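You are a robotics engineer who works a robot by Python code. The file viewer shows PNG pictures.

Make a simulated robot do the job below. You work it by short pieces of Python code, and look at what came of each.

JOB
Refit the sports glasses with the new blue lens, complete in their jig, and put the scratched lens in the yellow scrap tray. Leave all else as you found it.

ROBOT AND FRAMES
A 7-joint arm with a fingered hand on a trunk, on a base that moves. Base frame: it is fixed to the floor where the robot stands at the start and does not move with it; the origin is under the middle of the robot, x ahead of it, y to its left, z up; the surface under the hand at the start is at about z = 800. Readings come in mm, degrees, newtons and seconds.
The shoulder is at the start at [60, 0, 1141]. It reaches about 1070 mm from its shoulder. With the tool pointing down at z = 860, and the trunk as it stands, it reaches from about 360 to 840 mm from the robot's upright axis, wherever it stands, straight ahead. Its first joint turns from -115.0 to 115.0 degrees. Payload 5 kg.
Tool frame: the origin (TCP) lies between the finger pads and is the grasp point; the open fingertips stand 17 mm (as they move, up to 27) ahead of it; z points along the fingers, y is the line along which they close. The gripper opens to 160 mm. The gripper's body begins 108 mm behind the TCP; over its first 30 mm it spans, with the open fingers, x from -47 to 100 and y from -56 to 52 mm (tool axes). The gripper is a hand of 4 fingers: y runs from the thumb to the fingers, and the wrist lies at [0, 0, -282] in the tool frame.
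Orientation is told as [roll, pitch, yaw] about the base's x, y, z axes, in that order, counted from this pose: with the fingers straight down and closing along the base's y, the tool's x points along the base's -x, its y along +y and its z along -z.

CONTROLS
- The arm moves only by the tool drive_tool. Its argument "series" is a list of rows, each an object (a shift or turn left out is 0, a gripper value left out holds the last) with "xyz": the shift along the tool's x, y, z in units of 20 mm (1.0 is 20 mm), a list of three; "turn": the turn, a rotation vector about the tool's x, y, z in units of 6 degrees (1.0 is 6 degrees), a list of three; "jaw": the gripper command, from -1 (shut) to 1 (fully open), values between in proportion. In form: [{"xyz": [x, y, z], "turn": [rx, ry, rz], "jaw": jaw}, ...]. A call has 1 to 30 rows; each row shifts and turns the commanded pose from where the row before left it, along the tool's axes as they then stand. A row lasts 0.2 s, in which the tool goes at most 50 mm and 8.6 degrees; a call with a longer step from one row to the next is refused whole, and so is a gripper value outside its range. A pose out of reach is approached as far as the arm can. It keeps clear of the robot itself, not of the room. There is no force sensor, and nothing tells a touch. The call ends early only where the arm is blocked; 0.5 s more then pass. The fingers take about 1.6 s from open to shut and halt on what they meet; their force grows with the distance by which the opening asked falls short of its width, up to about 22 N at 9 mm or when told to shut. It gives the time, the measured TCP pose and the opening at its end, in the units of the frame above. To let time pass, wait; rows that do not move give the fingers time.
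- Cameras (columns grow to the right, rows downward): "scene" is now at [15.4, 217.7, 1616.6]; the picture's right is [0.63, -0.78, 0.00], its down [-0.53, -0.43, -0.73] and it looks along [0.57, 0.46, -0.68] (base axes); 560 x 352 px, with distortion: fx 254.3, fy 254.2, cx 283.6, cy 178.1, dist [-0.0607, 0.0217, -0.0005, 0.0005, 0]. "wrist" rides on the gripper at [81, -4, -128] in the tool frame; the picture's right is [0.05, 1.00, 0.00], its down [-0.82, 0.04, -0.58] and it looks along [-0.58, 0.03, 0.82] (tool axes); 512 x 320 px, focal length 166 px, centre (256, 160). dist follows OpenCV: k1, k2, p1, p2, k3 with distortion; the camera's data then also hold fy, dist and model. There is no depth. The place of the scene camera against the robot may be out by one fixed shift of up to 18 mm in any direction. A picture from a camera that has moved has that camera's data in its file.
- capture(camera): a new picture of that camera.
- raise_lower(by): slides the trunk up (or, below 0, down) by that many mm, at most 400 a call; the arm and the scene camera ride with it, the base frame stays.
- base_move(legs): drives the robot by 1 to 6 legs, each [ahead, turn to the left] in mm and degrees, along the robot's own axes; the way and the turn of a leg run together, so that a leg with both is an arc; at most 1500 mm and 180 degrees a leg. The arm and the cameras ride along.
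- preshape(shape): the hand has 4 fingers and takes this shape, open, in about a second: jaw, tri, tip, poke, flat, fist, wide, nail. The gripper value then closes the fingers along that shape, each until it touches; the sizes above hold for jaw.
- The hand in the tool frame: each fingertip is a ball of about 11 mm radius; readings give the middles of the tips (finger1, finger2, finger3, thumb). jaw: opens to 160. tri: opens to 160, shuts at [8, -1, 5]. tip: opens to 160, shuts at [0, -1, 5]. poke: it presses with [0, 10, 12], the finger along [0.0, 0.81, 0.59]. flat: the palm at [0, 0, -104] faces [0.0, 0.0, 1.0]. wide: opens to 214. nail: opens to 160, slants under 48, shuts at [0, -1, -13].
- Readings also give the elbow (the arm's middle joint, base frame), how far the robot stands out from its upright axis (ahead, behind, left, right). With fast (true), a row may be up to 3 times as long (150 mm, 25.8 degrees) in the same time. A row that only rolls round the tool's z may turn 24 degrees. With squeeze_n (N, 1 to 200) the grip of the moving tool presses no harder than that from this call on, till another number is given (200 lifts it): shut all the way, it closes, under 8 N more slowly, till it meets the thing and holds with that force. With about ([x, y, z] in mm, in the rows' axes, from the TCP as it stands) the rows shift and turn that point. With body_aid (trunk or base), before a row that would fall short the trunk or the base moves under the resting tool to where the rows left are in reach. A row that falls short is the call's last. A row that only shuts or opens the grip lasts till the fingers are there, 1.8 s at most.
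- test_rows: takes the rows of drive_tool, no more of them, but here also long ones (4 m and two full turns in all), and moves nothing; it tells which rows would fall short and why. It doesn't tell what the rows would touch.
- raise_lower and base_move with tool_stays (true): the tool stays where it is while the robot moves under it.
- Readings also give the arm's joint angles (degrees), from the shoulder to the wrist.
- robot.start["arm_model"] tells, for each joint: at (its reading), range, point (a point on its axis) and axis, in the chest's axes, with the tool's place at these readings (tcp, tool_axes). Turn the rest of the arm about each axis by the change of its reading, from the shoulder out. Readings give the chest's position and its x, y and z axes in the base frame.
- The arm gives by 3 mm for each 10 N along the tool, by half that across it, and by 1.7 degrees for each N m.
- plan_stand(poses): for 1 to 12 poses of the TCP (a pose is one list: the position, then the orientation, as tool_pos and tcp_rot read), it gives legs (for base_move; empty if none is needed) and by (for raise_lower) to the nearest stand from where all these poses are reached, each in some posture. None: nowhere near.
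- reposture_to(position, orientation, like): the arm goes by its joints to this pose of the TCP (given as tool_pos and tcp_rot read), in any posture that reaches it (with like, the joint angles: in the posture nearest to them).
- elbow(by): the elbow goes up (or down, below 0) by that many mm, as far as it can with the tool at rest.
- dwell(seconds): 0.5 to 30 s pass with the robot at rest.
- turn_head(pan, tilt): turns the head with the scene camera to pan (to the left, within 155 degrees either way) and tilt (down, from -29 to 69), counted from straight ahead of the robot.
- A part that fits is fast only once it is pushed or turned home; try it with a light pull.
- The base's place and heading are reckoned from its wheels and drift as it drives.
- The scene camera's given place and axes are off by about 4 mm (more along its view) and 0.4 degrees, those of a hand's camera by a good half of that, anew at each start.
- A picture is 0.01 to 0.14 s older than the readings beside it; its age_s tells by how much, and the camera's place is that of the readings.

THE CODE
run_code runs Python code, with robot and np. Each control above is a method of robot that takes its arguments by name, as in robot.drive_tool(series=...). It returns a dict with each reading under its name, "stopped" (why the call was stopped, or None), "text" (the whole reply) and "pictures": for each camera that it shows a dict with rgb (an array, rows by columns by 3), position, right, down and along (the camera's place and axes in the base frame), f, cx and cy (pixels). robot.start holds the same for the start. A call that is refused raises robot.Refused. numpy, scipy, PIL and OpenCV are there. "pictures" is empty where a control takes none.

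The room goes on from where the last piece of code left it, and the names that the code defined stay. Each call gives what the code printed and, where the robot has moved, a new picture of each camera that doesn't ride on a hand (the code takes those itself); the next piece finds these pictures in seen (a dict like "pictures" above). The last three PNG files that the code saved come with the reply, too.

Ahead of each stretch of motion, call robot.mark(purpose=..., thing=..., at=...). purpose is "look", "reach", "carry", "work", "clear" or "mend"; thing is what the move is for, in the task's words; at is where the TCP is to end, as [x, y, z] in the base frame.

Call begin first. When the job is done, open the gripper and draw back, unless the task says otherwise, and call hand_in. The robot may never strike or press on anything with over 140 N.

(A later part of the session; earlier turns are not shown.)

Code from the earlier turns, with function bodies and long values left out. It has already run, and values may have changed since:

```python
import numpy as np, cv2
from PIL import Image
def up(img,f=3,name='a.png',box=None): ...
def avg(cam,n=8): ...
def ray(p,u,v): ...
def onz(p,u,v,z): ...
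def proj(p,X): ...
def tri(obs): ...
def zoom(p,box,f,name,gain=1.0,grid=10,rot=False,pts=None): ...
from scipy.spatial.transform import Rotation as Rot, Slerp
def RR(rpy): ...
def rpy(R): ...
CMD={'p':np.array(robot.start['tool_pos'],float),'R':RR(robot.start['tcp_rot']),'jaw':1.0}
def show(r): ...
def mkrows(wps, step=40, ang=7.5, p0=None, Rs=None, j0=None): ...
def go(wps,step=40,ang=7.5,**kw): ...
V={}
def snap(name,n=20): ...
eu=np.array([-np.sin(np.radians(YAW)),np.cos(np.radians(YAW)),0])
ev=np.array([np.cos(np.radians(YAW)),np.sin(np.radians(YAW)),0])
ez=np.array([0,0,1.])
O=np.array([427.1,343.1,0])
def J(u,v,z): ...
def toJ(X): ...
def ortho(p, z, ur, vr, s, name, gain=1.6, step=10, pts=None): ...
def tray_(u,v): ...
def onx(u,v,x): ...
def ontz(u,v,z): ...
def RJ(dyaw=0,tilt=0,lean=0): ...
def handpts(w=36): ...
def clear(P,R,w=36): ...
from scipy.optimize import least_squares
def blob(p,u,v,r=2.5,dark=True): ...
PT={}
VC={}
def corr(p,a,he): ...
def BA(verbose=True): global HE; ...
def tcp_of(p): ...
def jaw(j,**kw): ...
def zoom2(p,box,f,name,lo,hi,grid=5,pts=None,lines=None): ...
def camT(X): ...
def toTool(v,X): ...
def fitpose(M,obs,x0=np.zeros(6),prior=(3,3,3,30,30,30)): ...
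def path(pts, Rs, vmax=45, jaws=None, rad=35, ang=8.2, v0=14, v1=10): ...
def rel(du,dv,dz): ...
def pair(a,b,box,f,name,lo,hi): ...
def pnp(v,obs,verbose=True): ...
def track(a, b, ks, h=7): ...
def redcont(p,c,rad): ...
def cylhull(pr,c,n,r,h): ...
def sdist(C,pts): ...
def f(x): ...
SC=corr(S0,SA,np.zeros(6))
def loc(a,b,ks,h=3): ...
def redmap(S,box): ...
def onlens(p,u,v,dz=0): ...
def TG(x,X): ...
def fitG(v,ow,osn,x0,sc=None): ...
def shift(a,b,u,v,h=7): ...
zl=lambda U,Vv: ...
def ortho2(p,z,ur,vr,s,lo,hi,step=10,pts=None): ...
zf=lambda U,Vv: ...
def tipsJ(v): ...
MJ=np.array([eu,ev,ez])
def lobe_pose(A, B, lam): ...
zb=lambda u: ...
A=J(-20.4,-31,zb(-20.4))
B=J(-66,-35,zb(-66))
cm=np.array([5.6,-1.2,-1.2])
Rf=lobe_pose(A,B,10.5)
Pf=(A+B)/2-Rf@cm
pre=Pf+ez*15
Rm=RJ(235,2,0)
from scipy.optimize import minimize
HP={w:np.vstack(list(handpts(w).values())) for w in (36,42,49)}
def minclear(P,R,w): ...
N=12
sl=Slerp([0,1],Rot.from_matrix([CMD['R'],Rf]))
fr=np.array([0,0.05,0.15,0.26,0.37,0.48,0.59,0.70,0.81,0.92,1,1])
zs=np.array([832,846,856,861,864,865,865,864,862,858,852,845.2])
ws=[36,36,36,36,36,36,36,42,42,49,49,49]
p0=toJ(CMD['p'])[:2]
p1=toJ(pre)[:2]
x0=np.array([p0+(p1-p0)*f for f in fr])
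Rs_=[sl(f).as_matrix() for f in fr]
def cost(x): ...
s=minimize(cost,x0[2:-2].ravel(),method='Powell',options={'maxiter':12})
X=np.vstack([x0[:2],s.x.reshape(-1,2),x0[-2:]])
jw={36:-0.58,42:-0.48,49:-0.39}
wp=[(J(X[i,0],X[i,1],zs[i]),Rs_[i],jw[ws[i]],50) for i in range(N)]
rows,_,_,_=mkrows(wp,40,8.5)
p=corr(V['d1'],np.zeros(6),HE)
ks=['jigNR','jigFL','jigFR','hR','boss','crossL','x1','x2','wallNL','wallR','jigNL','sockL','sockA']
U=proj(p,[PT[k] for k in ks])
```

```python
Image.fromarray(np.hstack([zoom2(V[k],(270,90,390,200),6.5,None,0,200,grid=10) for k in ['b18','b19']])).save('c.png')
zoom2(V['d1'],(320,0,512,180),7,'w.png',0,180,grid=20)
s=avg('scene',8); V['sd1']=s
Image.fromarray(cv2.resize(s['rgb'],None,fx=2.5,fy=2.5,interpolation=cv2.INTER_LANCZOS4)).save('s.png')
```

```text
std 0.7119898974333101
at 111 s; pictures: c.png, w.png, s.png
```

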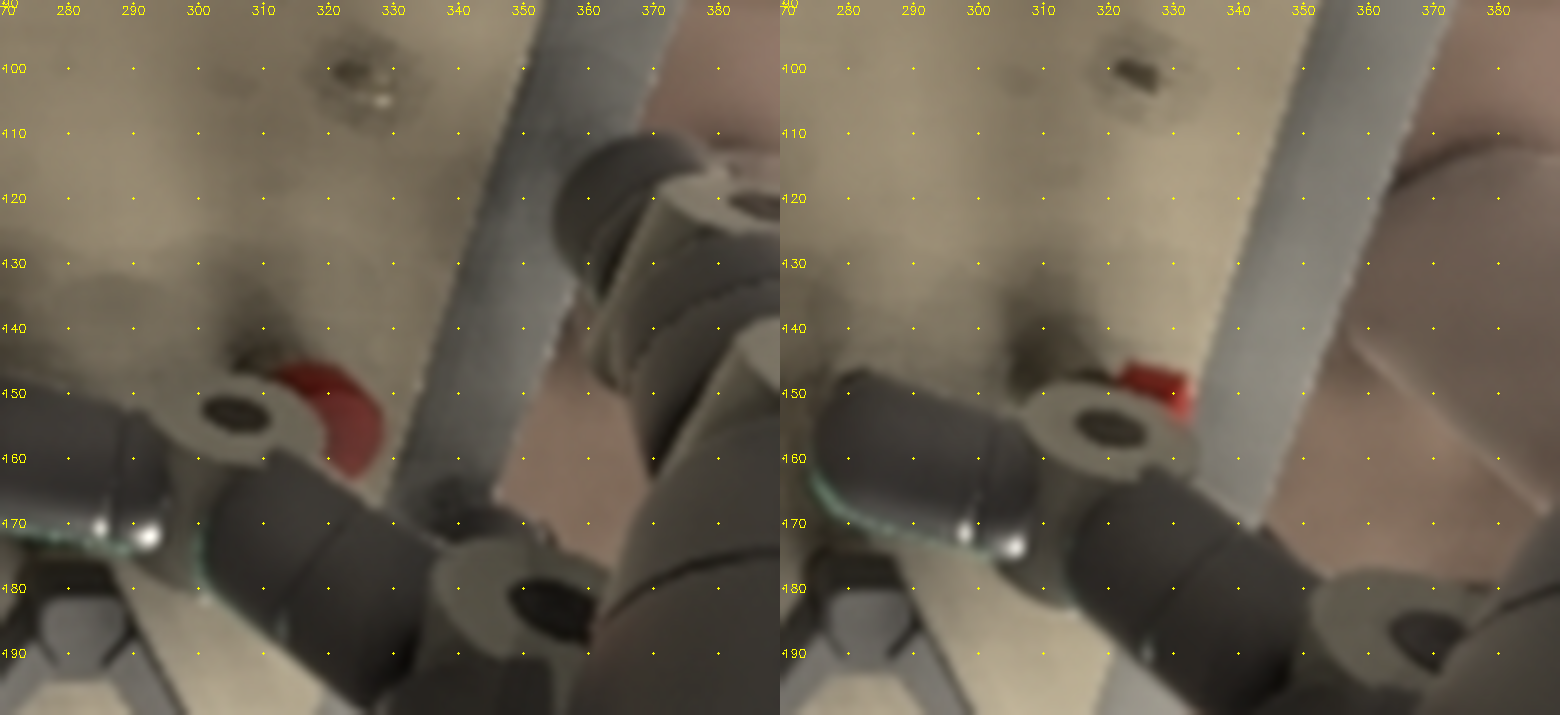

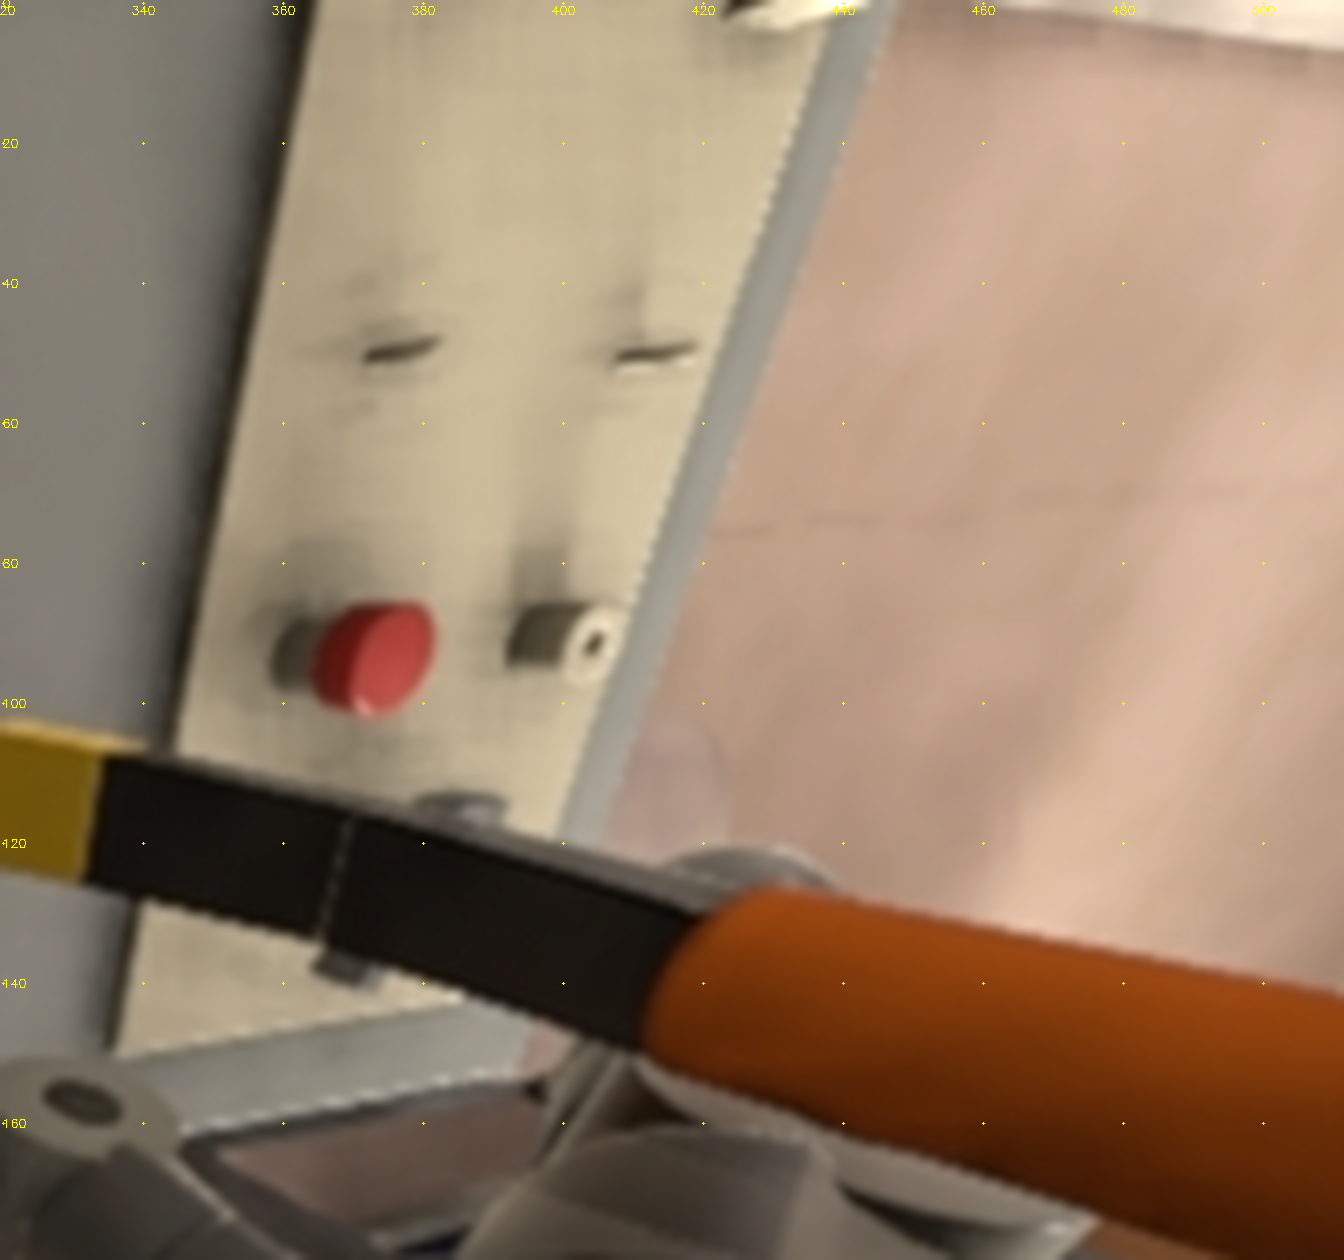

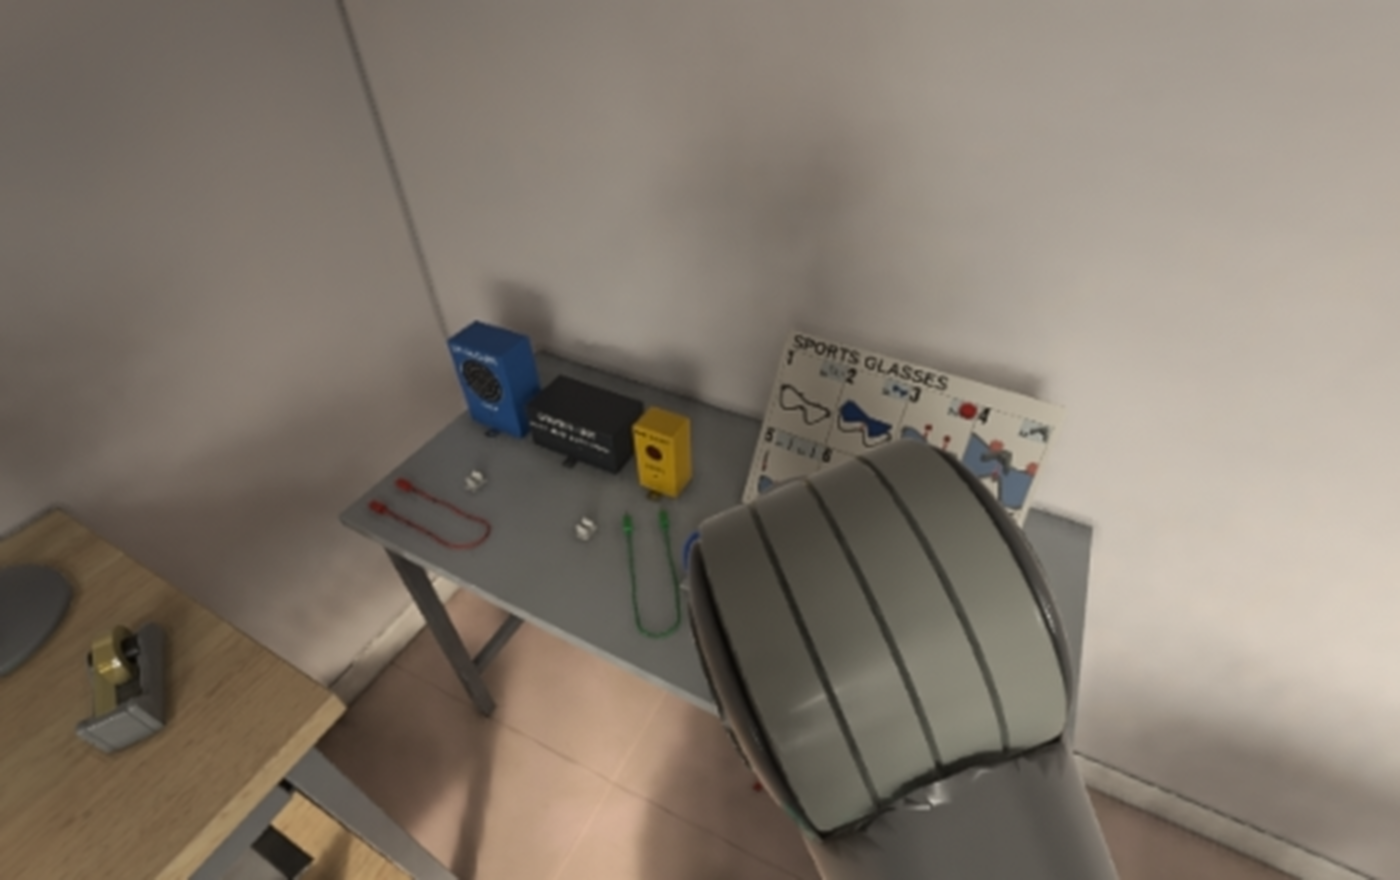

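```python
s=avg('scene',40); V['sd1']=s
def sc(s):
    # calibrated scene camera for this picture (same head pose as SC): keep the shift found earlier
    q=dict(SC); q['rgb']=s['rgb']; return q
a=zoom2(s,(288,300,320,330),22,None,40,150,grid=5); b=zoom2(V['s19'],(288,300,320,330),22,None,40,150,grid=5)
Image.fromarray(np.hstack([a,b])).save('c.png')
red=s['rgb'].astype(float); m=red[...,0]-1.35*red[...,1]
sub=m[308:322,296:310]; sub=np.clip(sub-np.median(sub)-2,0,None); ys,xs=np.mgrid[308:322,296:310]
c=((sub*xs).sum()/sub.sum(),(sub*ys).sum()/sub.sum()); print(c)
X=onz(SC,c[0],c[1],5); print('floor pin',X.round(0),toJ(X).round(0))
print(robot.start['text'][:1500])
```

```text
std 0.7740179060288739
(np.float64(302.5443434192875), np.float64(314.2147861082128))
floor pin [497. 473.   5.] [113.  96.   5.]
t: 0.0
tool_pos: [521.0, 136.3, 991.7]
tcp_rot: [0.0, 0.1, 0.0]
width: 159.7
shape: jaw
fingertips: [[30.2, 89.7, 7.6], [0.4, 89.7, 7.4], [-30.1, 89.6, 8.1], [-0.6, -91.5, 4.0]]
joint angles: [-1.7, 18.3, 17.1, 112.5, -22.6, 58.6, -83.3]
elbow: [217.8, 16.4, 1494.7]
trunk travel left (down, up): [-750.0, 240.0]
robot x, y, heading: [-2.6, -1.5, 0.0]
stands out: [582.0, 302.0, 345.0, 345.0]
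chest position: [0.8, -1.0, 1141.4]
chest axes: [[1.0, 0.0, 0.0], [0.0, 1.0, -0.0001], [0.0, 0.0001, 1.0]]
head pan, tilt: [39.0, 43.0]
at 111 s; pictures: c.png
```

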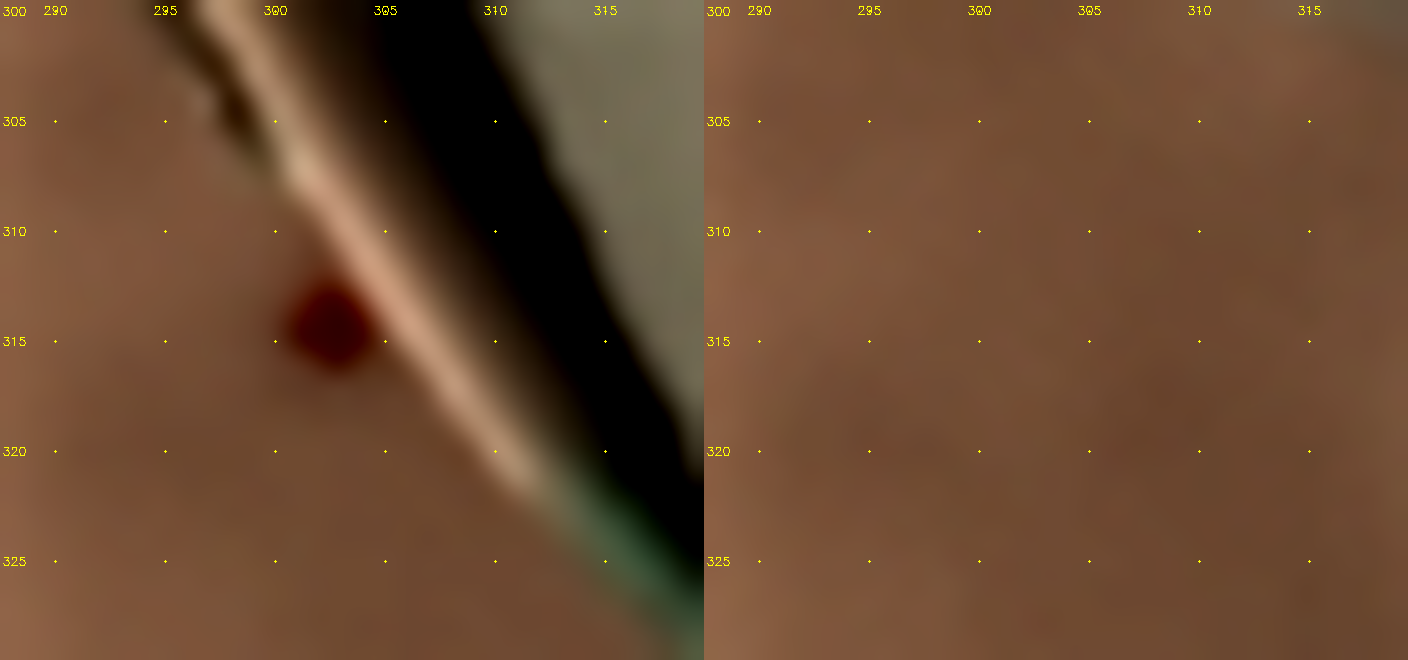

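```python
floorpin=X.copy()
a=zoom2(V['d1'],(15,35,65,65),14,None,20,120,grid=5); b=zoom2(V['d1'],(265,35,315,65),14,None,20,120,grid=5)
Image.fromarray(np.hstack([a,b])).save('c.png')
o={'hR':blob(V['d1'],232.3,66),'crossL':(144.8,122.9),'x1':(254.5,122.2),'x2':(248.2,107.0),'jigFR':(303.5,49.3)}
P,R=pnp('d1',o)
print(toJ(onz(VC['d1'],*blob(V['d1'],147.5,67),830.7)).round(1))
ortho(VC['d1'],lambda U,Vv:825.0+(U-0.8)**2/300,(-95,95),(-70,50),7.5,'w.png',gain=2.0);
```

```text
d1 tcp [-42.  -37.4 845.1] act-cmd [ 2.5  1.  -0.1] rms 0.31
[ 30.2  31.1 830.7]
at 111 s; pictures: c.png, w.png
```

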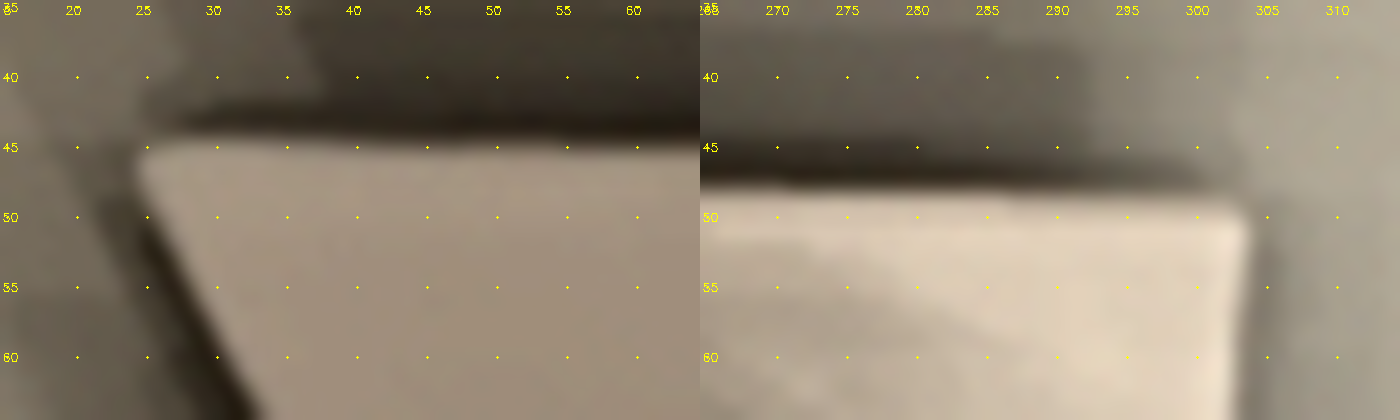

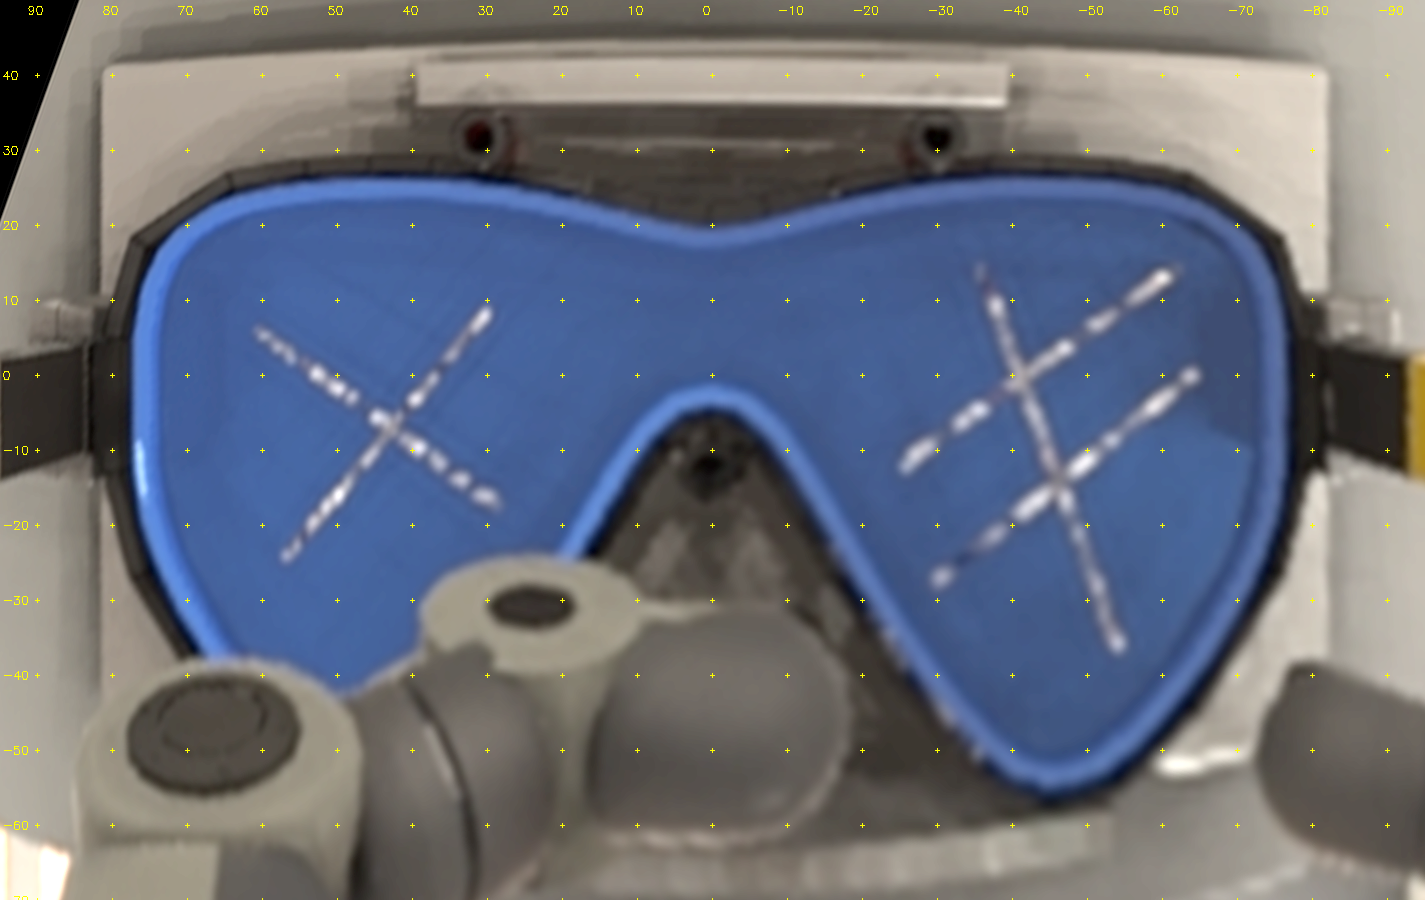

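```python
from scipy.interpolate import CubicSpline
from scipy.ndimage import map_coordinates
half=np.array([(0,18.6),(8,19.6),(18,22.4),(30,24.6),(44,25.3),(57,24.6),(67,21.4),(73,14.5),(75.2,4),(75.2,-8),(73,-20),(68,-32),(61,-43),(53.5,-50.8),(46,-53.6),(38.5,-50.5),(30,-41),(21.5,-27.5),(14.5,-15.5),(9,-7.3),(4.2,-3.6),(0,-2.8)],float)
def outline(half,n=220):
    full=np.vstack([half,half[-2:0:-1]*[-1,1],half[:1]]); t=np.r_[0,np.cumsum(np.linalg.norm(np.diff(full,axis=0),axis=1))]
    cs=CubicSpline(t,full,bc_type='periodic'); s=np.linspace(0,t[-1],n,endpoint=False); return cs(s),cs(s,1)
def lens3d(half,z0,Rc,n=220):
    q,d=outline(half,n); z=z0+Rc-np.sqrt(Rc**2-q[:,0]**2); dz=q[:,0]/np.sqrt(Rc**2-q[:,0]**2)*d[:,0]
    return np.c_[q,z],np.c_[d,dz]
def blueness(p):
    a=p['rgb'].astype(float); return a[...,2]-0.5*(a[...,0]+a[...,1])
def edges(p,X,D,rng=4,rb=1.4,B=None):
    # X,D: bead centre line and tangents (base frame); returns measured outer edge points, normals and validity
    B=blueness(p) if B is None else B
    U=proj(p,X); T=proj(p,X+0.5*D)-U; T/=np.linalg.norm(T,axis=1)[:,None]; Nn=np.c_[T[:,1],-T[:,0]]
    area=np.sum(U[:,0]*np.roll(U[:,1],-1)-np.roll(U[:,0],-1)*U[:,1]); Nn*=np.sign(area)
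    dep=(X-p['position'])@p['along']; r=rb*p['f']/dep
    s=np.arange(-rng-2,rng+2.01,.25); E=np.zeros_like(U); ok=np.zeros(len(U),bool)
    for i in range(len(U)):
        q=U[i]+Nn[i]*(r[i]+s[:,None])
        if q.min()<1 or q[:,0].max()>B.shape[1]-2 or q[:,1].max()>B.shape[0]-2: continue
        b=map_coordinates(B,[q[:,1],q[:,0]],order=1); g=-(b[8:]-b[:-8])
        j=g.argmax()
        if g[j]>14 and 0<j<len(g)-1 and b[min(j+14,len(b)-1)]<12:
            w=np.clip(g[max(j-5,0):j+6]-0.5*g[j],0,None); jj=(w*np.arange(max(j-5,0),max(j-5,0)+len(w))).sum()/w.sum()
            E[i]=U[i]+Nn[i]*(r[i]+s[0]+(jj+4)*.25); ok[i]=True
    return E,Nn,ok,r
views=['d1','c1','c2','a1','a5','n6','n1','b1','b13','w2','b16']
def toB(Xl,pose):  # lens coordinates -> base, pose=(u0,v0,yaw)
    c,s_=np.cos(np.radians(pose[2])),np.sin(np.radians(pose[2]))
    return (pose[0]+c*Xl[:,0]+s_*Xl[:,1])[:,None]*eu+(pose[1]-s_*Xl[:,0]+c*Xl[:,1])[:,None]*ev+Xl[:,2:3]*ez
q0,d0=outline(half,2000); nrm=[]
for h in half:
    i=np.argmin(np.linalg.norm(q0-h,axis=1)); nrm.append(np.array([-d0[i,1],d0[i,0]])/np.linalg.norm(d0[i]))
nrm=np.array(nrm); nrm[[0,-1],0]=0
x=np.r_[np.zeros(len(half)),824.9,155,0.5,0]
def model(x):
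    h=half+nrm*x[:len(half),None]; Xl,Dl=lens3d(h,x[-4],x[-3]); return O+toB(Xl,(x[-2],0,x[-1])),toB(Dl,(0,0,x[-1]))
for it in range(3):
    X3,D3=model(x); M={v:edges(VC[v],X3,D3,rng=3 if it==0 else 2) for v in views}
    def res(x):
        X3,_=model(x); out=[]
        for v in views:
            E,Nn,ok,r=M[v]; out.append((((E-proj(VC[v],X3))*Nn).sum(1)-r)[ok])
        return np.concatenate(out+[x[:len(half)]*0.3])
    sol=least_squares(res,x,loss='soft_l1',f_scale=0.3); x=sol.x
print(x.round(2)); 
X3,D3=model(x)
for v in views:
    E,Nn,ok,r=M[v]; e=(((E-proj(VC[v],X3))*Nn).sum(1)-r)[ok]; print(v,ok.sum(),np.median(e).round(2),np.median(abs(e)).round(2))
LH=half+nrm*x[:len(half),None]; Lz0,LR,Lu0,Lyaw=x[-4:]
print(LH.round(1).tolist())
```

```text
code101:8: RuntimeWarning: invalid value encountered in sqrt
  q,d=outline(half,n); z=z0+Rc-np.sqrt(Rc**2-q[:,0]**2); dz=q[:,0]/np.sqrt(Rc**2-q[:,0]**2)*d[:,0]
[  0.09   0.22   0.02  -0.32  -0.06  -0.37  -0.52  -0.49  -0.82  -0.73  -0.03  -0.31  -0.49  -0.51   0.05   0.01   0.26   0.65   0.76   0.82   0.59   0.45 824.43 135.3    0.52   0.05]
d1 188 -0.0 0.2
c1 213 0.09 0.14
c2 211 -0.05 0.16
a1 160 -0.08 0.21
a5 178 -0.29 0.36
n6 162 0.14 0.25
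n1 171 0.28 0.34
b1 166 0.05 0.2
b13 169 0.05 0.25
w2 213 0.49 0.54
b16 93 -0.01 0.19
[[0.0, 18.7], [8.0, 19.8], [18.0, 22.4], [30.0, 24.3], [44.0, 25.2], [56.9, 24.2], [66.7, 21.0], [72.6, 14.3], [74.4, 3.9], [74.5, -7.9], [73.0, -20.0], [67.7, -31.9], [60.6, -42.7], [53.2, -50.4], [46.0, -53.6], [38.5, -50.5], [29.8, -41.1], [20.9, -27.8], [13.8, -15.9], [8.4, -7.8], [4.0, -4.1], [0.0, -3.2]]
at 111 s; pictures: none, as the robot has not moved
```

```python
A=J(-20.8,-31,824.7); B=J(-66.9,-35,840.1)
Rf=lobe_pose(A,B,10.5)
cm=np.array([5.4,-1.2,-0.75])
Pf=(A+B)/2-Rf@cm
print('TCP',toJ(Pf).round(1),clear(Pf,Rf,49))
robot.mark(purpose="reach",thing="scratched lens",at=[float(x) for x in Pf])
go([(Pf-2.2*eu-1.0*ev+6*ez,Rf,None,9),(Pf-2.2*eu-1.0*ev-1.8*ez,None,None,4)])
snap('d2',30)
PT['hL']=J(30.5,31.2,830.7); PT['wFL']=onz(VC['d1'],*proj(VC['d1'],J(39.3,42,830.3))[0],827); PT['wFR']=onz(VC['d1'],*proj(VC['d1'],J(-39.4,36.3,830.3))[0],827)
JK=['jigFR','jigFL','hR','hL','wFL','wFR']
P,R=loc('d1','d2',JK+['crossL','x1','x2'],4)
def nails(v):
    P,R=tcp_of(VC[v]); t=V[v]['tips']
    print(' finger c',toJ(P+R@t[1]).round(1),'thumb c',toJ(P+R@t[3]).round(1),'corners',toJ(P+R@(t[1]+[5,-7,11])).round(1),toJ(P+R@(t[3]+[5.7,7,12.3])).round(1))
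nails('d2')
zoom2(V['d2'],(170,100,340,200),8,'c.png',0,120,grid=10)
```

```text
TCP [-45.1 -38.3 831.1] {'thumb': (31.0, 817.5), 'f2': (23.4, 842.3), 'f1': (5.3, 875.3), 'f3': (63.9, 865.0), 'cam': (57.5, 948.4), 'rod': (59.5, 968.5), 'body': (28.3, 910.8)}
t 111.8 pos [399.1, 292.2, 836.7] rot [16.7, 10.2, -170.0] w 48.8 stop None | cmd [398.5 288.7 829.3] [  18.7   10.  -169.6]
  tips [[29.5, 124.9, -16.0], [-0.2, 34.3, -11.1], [-30.6, 126.0, -15.0], [-0.1, -35.9, -14.0]] q [-78.3, 38.3, -29.8, 119.9, -11.2, 35.0, 127.9] chest [0.0, -0.9, 1141.0]
std 3.1421752409166213
d2 cam [448.9 341.4 971. ] in tool [  80.5   -3.1 -128.3]
['jigFR', 'hR', 'hL', 'wFL', 'wFR', 'x2']
d2 tcp [-44.2 -37.8 836.5] act-cmd [3.  1.5 7.2] rms 0.17
 finger c [-73.8 -42.7 856.6] thumb c [ -5.8 -37.2 839.6] corners [-70.5 -35.4 845.2] [-16.3 -30.1 831. ]
at 112 s; pictures: scene, c.png
```

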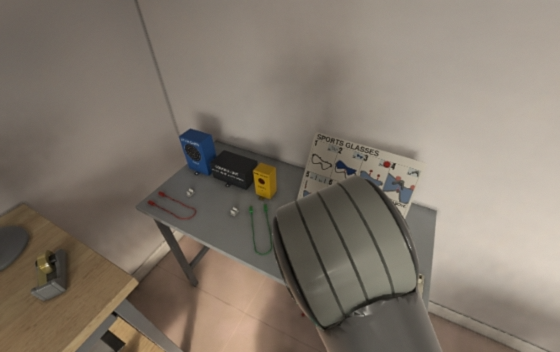

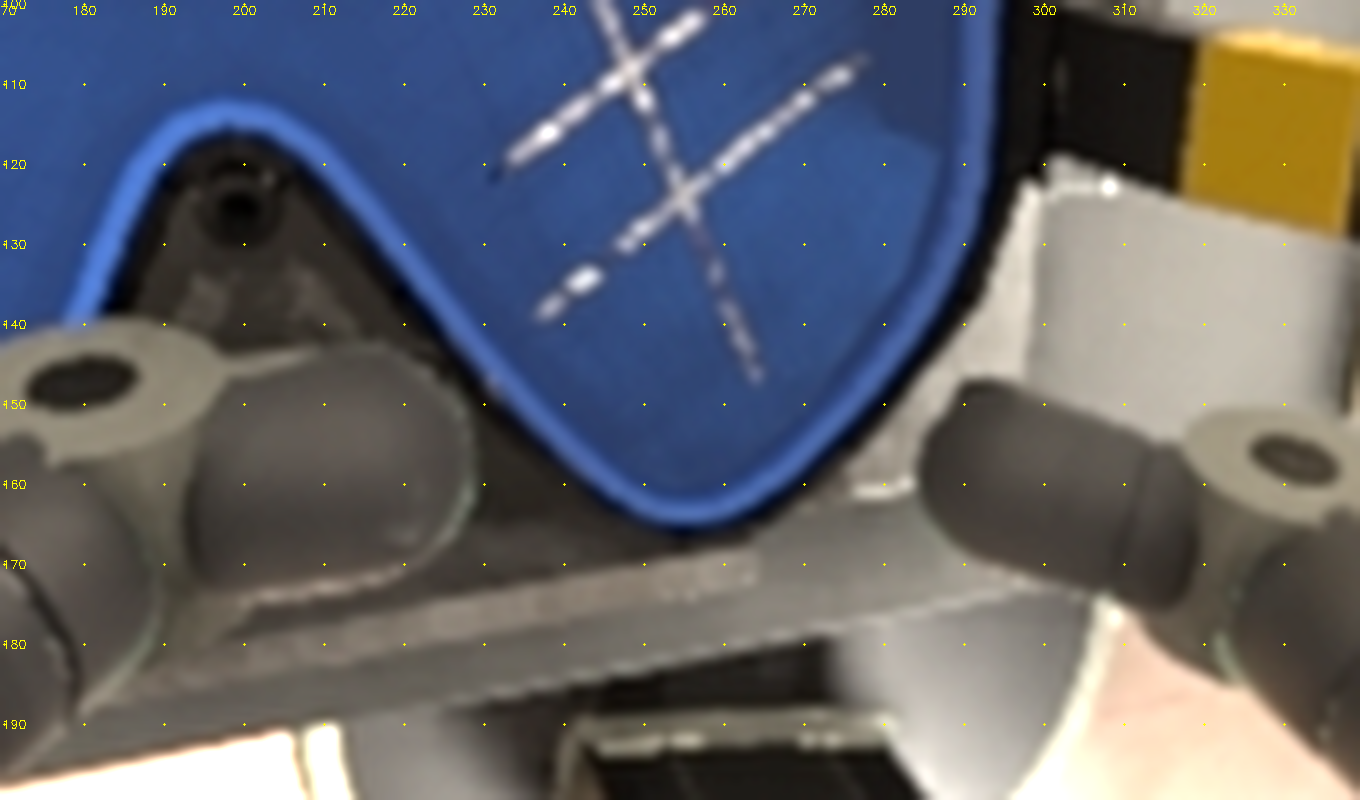

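```python
for k in ['w0','w1','w2','n1','n2','d1','c6','c1','b13']:
    if 'tips' in V[k]: print(k,V[k]['tips'][[1,3]].tolist())
Image.fromarray(np.vstack([zoom2(V[k],(90,100,420,230),4.5,None,0,200,grid=20) for k in ['w0','w1']])).save('c.png')
ims=[zoom2(V['d1'],(228,42,258,68),22,None,10,140,grid=5),zoom2(V['c1'],(220,75,250,101),22,None,10,100,grid=5)]
ims2=[zoom2(V['d1'],(245,152,275,178),22,None,10,110,grid=5),zoom2(V['c1'],(333,100,363,126),22,None,10,100,grid=5)]
Image.fromarray(np.vstack([np.hstack(ims),np.hstack(ims2)])).save('w.png')
```

```text
w1 [[0.7, 89.9, 6.3], [-0.6, -91.5, 4.0]]
w2 [[-0.2, 28.1, -12.1], [0.1, -31.1, -14.0]]
n1 [[-0.2, 28.1, -12.1], [0.1, -31.1, -14.0]]
n2 [[-0.2, 28.1, -12.1], [0.1, -31.1, -14.0]]
d1 [[-0.2, 34.3, -11.1], [0.0, -36.8, -12.3]]
c6 [[0.4, 30.8, -12.1], [0.6, -32.6, -14.9]]
c1 [[0.5, 29.3, -11.0], [0.1, -32.1, -13.9]]
b13 [[0.1, 27.3, -13.0], [0.4, -29.5, -13.7]]
at 112 s; pictures: c.png, w.png
```

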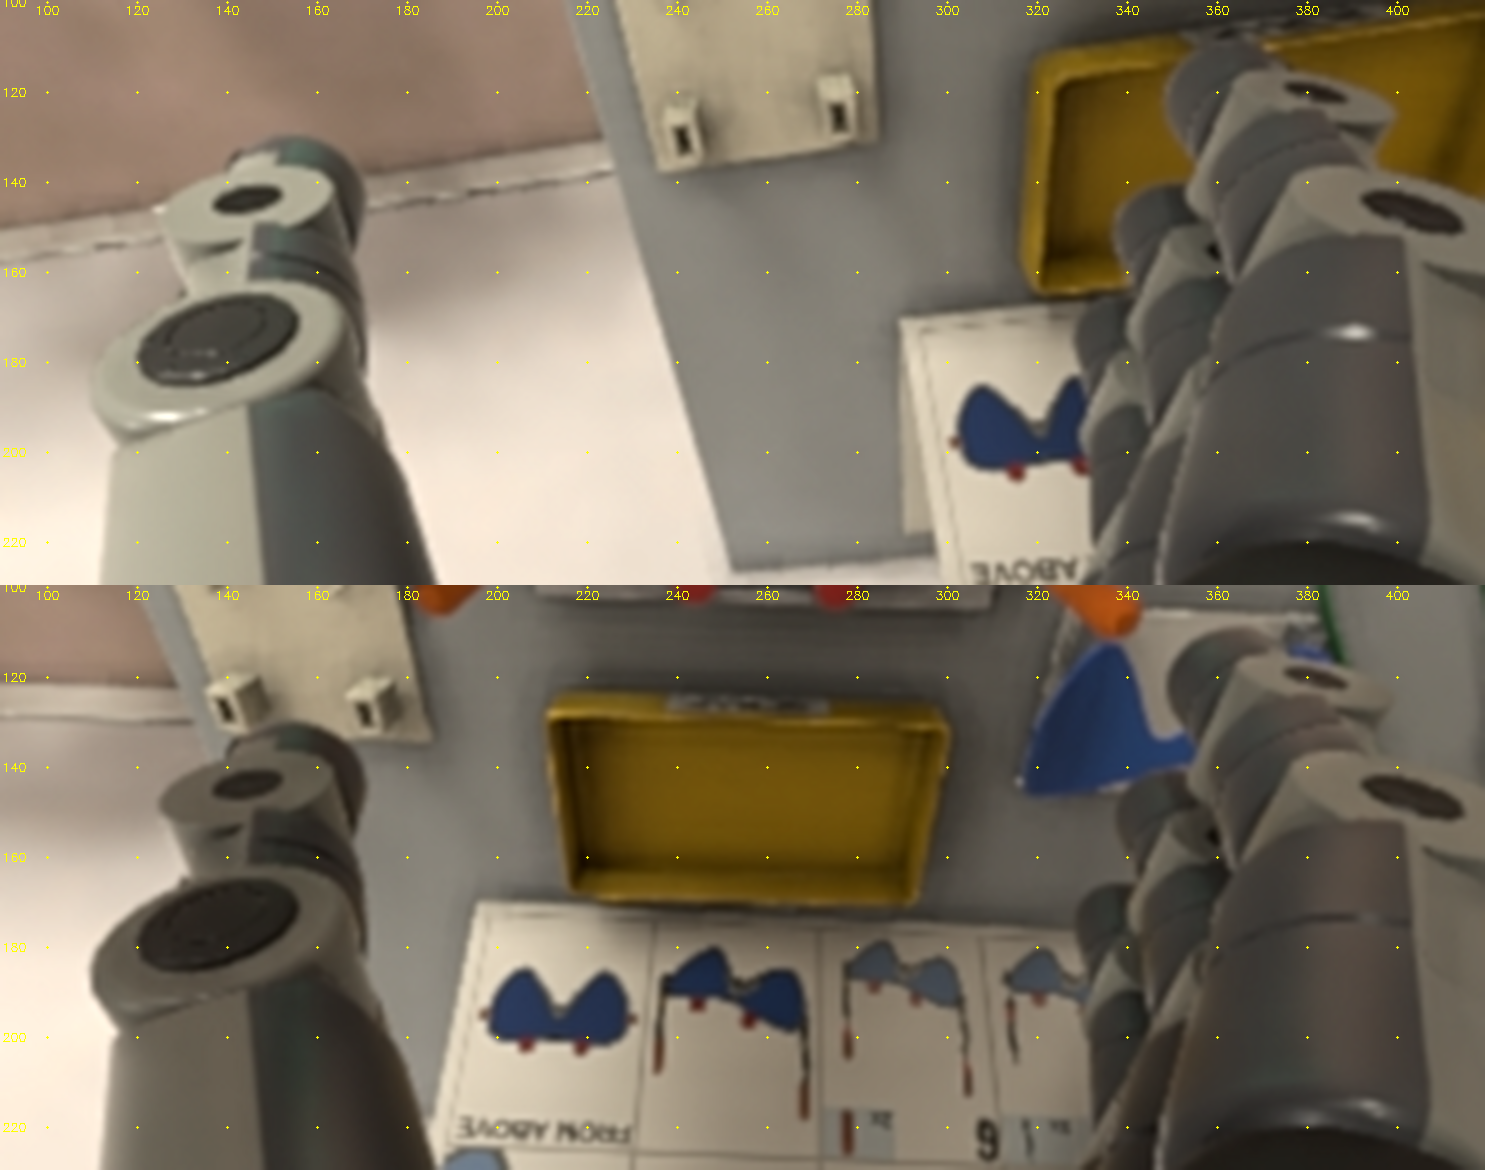

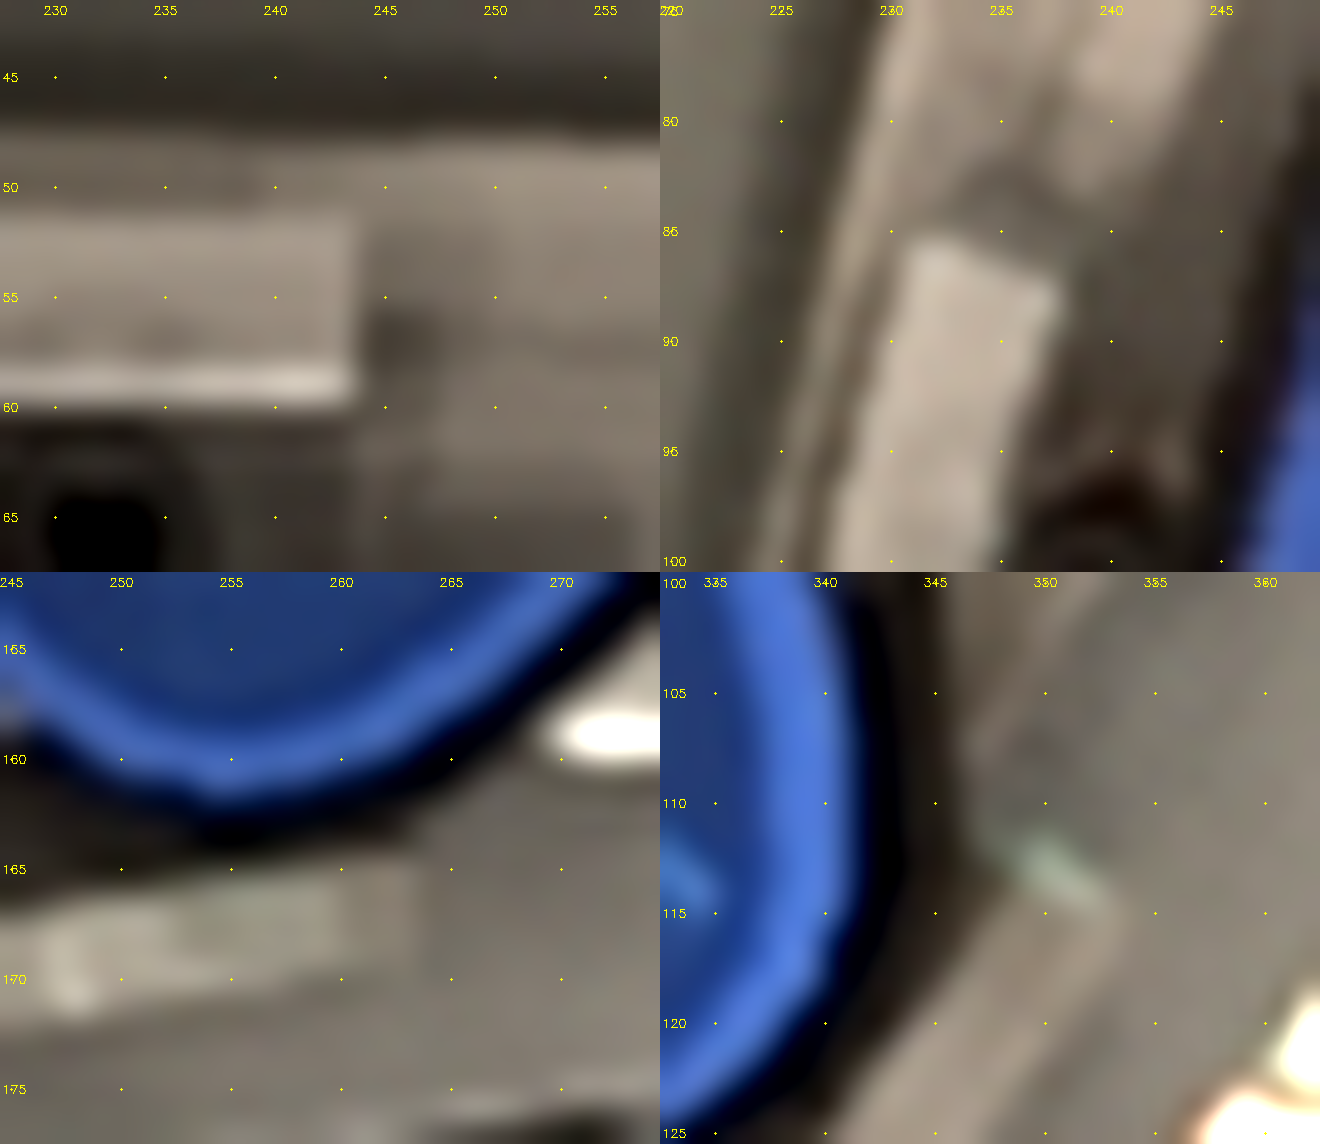

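```python
for a,b in [((243.7,51.2),(230.7,85.0)),((243.7,60.0),(238.2,87.3)),((263.6,164.0),(349,113)),((263.6,169.6),(354.2,115.3))]:
    X,e=tri([(VC['d1'],*a),(VC['c1'],*b)]); print(toJ(X).round(1),e)
# near wall's inner top edge from views with different v
for k in ['c1','d1','n1','n6','a1','b13']:
    pass
ims=[ortho2(VC[k],832.6,(-65,65),(-72,-45),6,5,hi) for k,hi in [('c1',90),('d1',110),('a1',110),('n6',130),('n1',130),('w2',130)]]
Image.fromarray(np.vstack([np.hstack(ims[i:i+2]) for i in (0,2,4)])).save('c.png')
Image.fromarray(np.hstack([zoom2(V['w0'],(128,120,178,160),15,None,60,200,grid=5),zoom2(V['w0'],(340,98,390,138),15,None,20,160,grid=5)])).save('w.png')
```

```text
[-40.   42.  828.6] [0.2, 0.2]
[-40.   36.  826.8] [0.0, 0.0]
[-54.7 -59.9 831. ] [0.1, 0.1]
[-54.6 -66.1 830.8] [0.5, 0.5]
at 112 s; pictures: c.png, w.png
```

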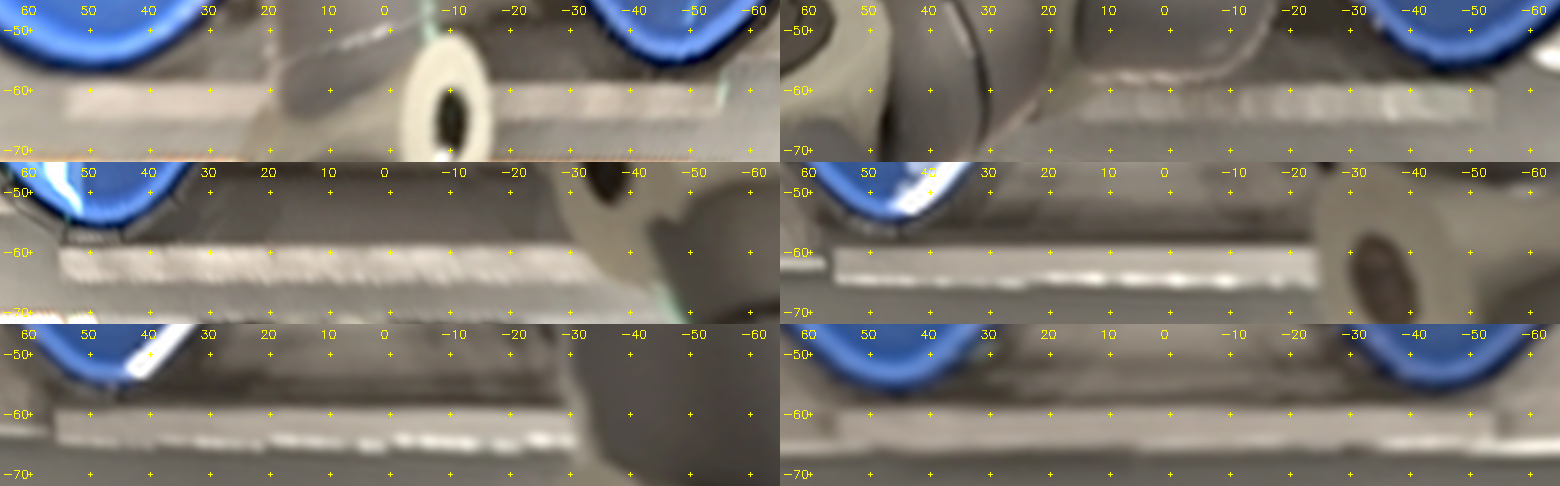

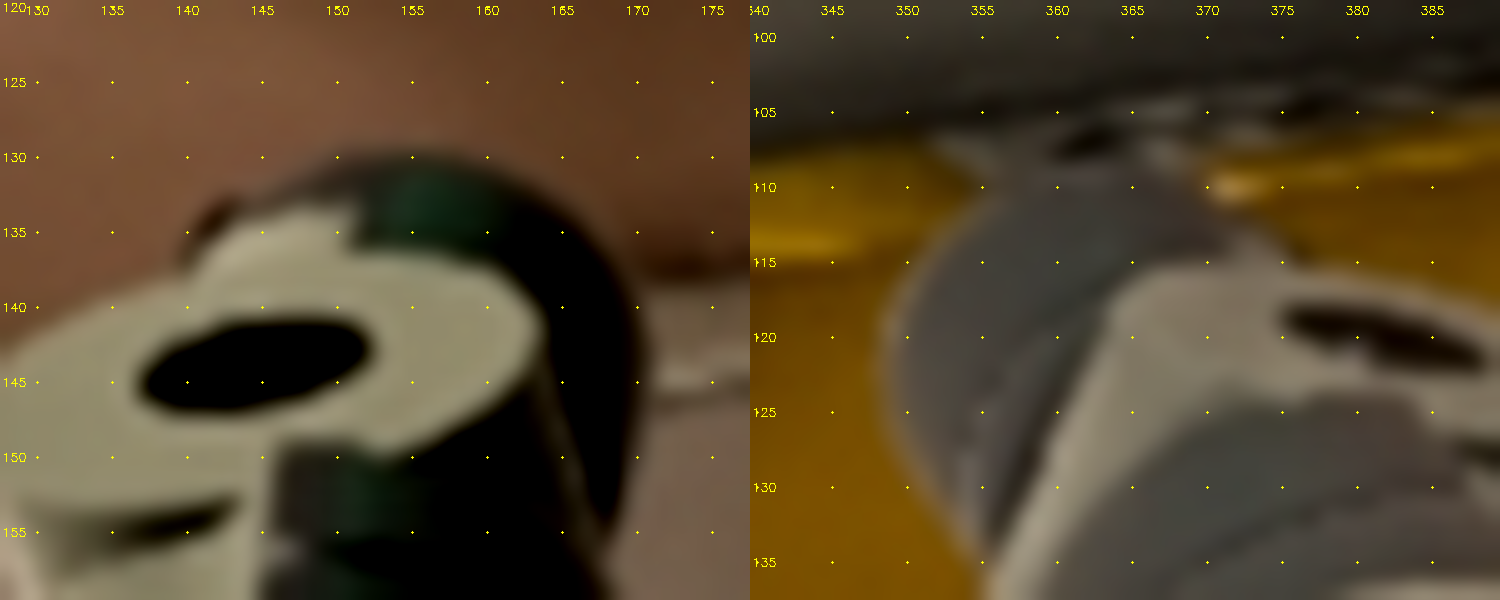

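```python
zc=lambda u:Lz0+LR-np.sqrt(LR**2-(u-Lu0)**2)
zu=lambda u:zc(u)-1.5
def pose2(Pth,Pfi,lean):
    # thumb contact, finger contact; lean: body leans away from the camera side
    y=(Pfi-Pth)/np.linalg.norm(Pfi-Pth); z=-ez-(-ez@y)*y; z/=np.linalg.norm(z); x=np.cross(y,z)
    c,s=np.cos(np.radians(lean)),np.sin(np.radians(lean))
    return np.stack([c*x-s*z,y,s*x+c*z],1)
Gt=J(-55.7,25.9,zu(-55.7)); Gf=J(-44.3,-55.0,zu(-44.3))
for ln in (16,19,22):
    Rg=pose2(Gt,Gf,ln); Pg=(Gt+Gf)/2; print(ln,rpy(Rg).round(1),(MJ@Rg[:,2]).round(2),clear(Pg,Rg,76))
Rg=pose2(Gt,Gf,20)
for w in (60,76): HP[w]=np.vstack(list(handpts(w).values()))
def sweep(R1,p1,fr,zs,ws,fix0,fix1,target=12):
    N=len(fr); sl=Slerp([0,1],Rot.from_matrix([CMD['R'],R1])); Rs_=[sl(f).as_matrix() for f in fr]
    p0=toJ(CMD['p'])[:2]; x0=np.array([p0+(np.array(p1)-p0)*f for f in fr])
    def full(x): return np.vstack([x0[:fix0],x.reshape(-1,2),x0[-fix1:]])
    def cost(x):
        X=full(x)
        return sum(max(0,target-minclear(J(X[i,0],X[i,1],zs[i]),Rs_[i],ws[i]))**2 for i in range(fix0,N-fix1))+0.15*(np.diff(X,2,axis=0)**2).sum()
    s=minimize(cost,x0[fix0:-fix1].ravel(),method='Powell',options={'maxiter':12}); X=full(s.x)
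    wp=[(J(X[i,0],X[i,1],zs[i]),Rs_[i],ws[i]/80-1,50) for i in range(N)]
    for i in range(N): print(X[i].round(0),zs[i],round(minclear(wp[i][0],Rs_[i],ws[i]),1),end=' | ')
    return wp
print(np.degrees(Rot.from_matrix(CMD['R'].T@Rg).magnitude()))
fr=np.r_[0,0,np.linspace(0,1,13)[1:],1]
zs=[843,857,864,868,870,871,872,872,872,871,870,868,866,863,856]
ws=[49]*7+[60]*3+[76]*5
wp=sweep(Rg,toJ(Pg)[:2],fr,zs,ws,2,2)
rows,_,_,_=mkrows(wp,40,8.5); print(len(rows),robot.test_rows(series=rows)['text'][:30])
```

```text
16 [-3.3 16.  93.1] [-0.28  0.01 -0.96] {'thumb': (27.7, 835.7), 'f2': (55.3, 830.7), 'f1': (51.2, 834.7), 'f3': (61.9, 818.2), 'cam': (1.7, 964.4), 'rod': (11.1, 983.7), 'body': (5.8, 922.8)}
19 [-3.4 19.  92.9] [-0.33  0.01 -0.94] {'thumb': (28.2, 835.5), 'f2': (55.5, 830.5), 'f1': (54.3, 836.0), 'f3': (57.2, 816.5), 'cam': (1.6, 965.9), 'rod': (10.8, 985.6), 'body': (11.9, 918.8)}
22 [-3.5 22.  92.7] [-0.38 -0.   -0.93] {'thumb': (28.7, 835.3), 'f2': (55.8, 830.2), 'f1': (57.8, 837.3), 'f3': (52.7, 814.8), 'cam': (2.1, 967.1), 'rod': (12.6, 987.0), 'body': (17.9, 914.6)}
94.09868110944714
[-47. -39.] 843 6.5 | [-47. -39.] 857 6.5 | [-47. -38.] 864 14.2 | [-48. -37.] 868 20.7 | [-48. -35.] 870 22.4 | [-48. -33.] 871 28.2 | [-48. -30.] 872 26.5 | [-49. -28.] 872 23.1 | [-49. -25.] 872 21.4 | [-49. -22.] 871 21.2 | [-50. -19.] 870 19.4 | [-50. -17.] 868 16.7 | [-50. -15.] 866 14.3 | [-50. -15.] 863 12.7 | [-50. -15.] 856 7.4 | 15 every row is in reach
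fingerti
at 112 s; pictures: scene
```

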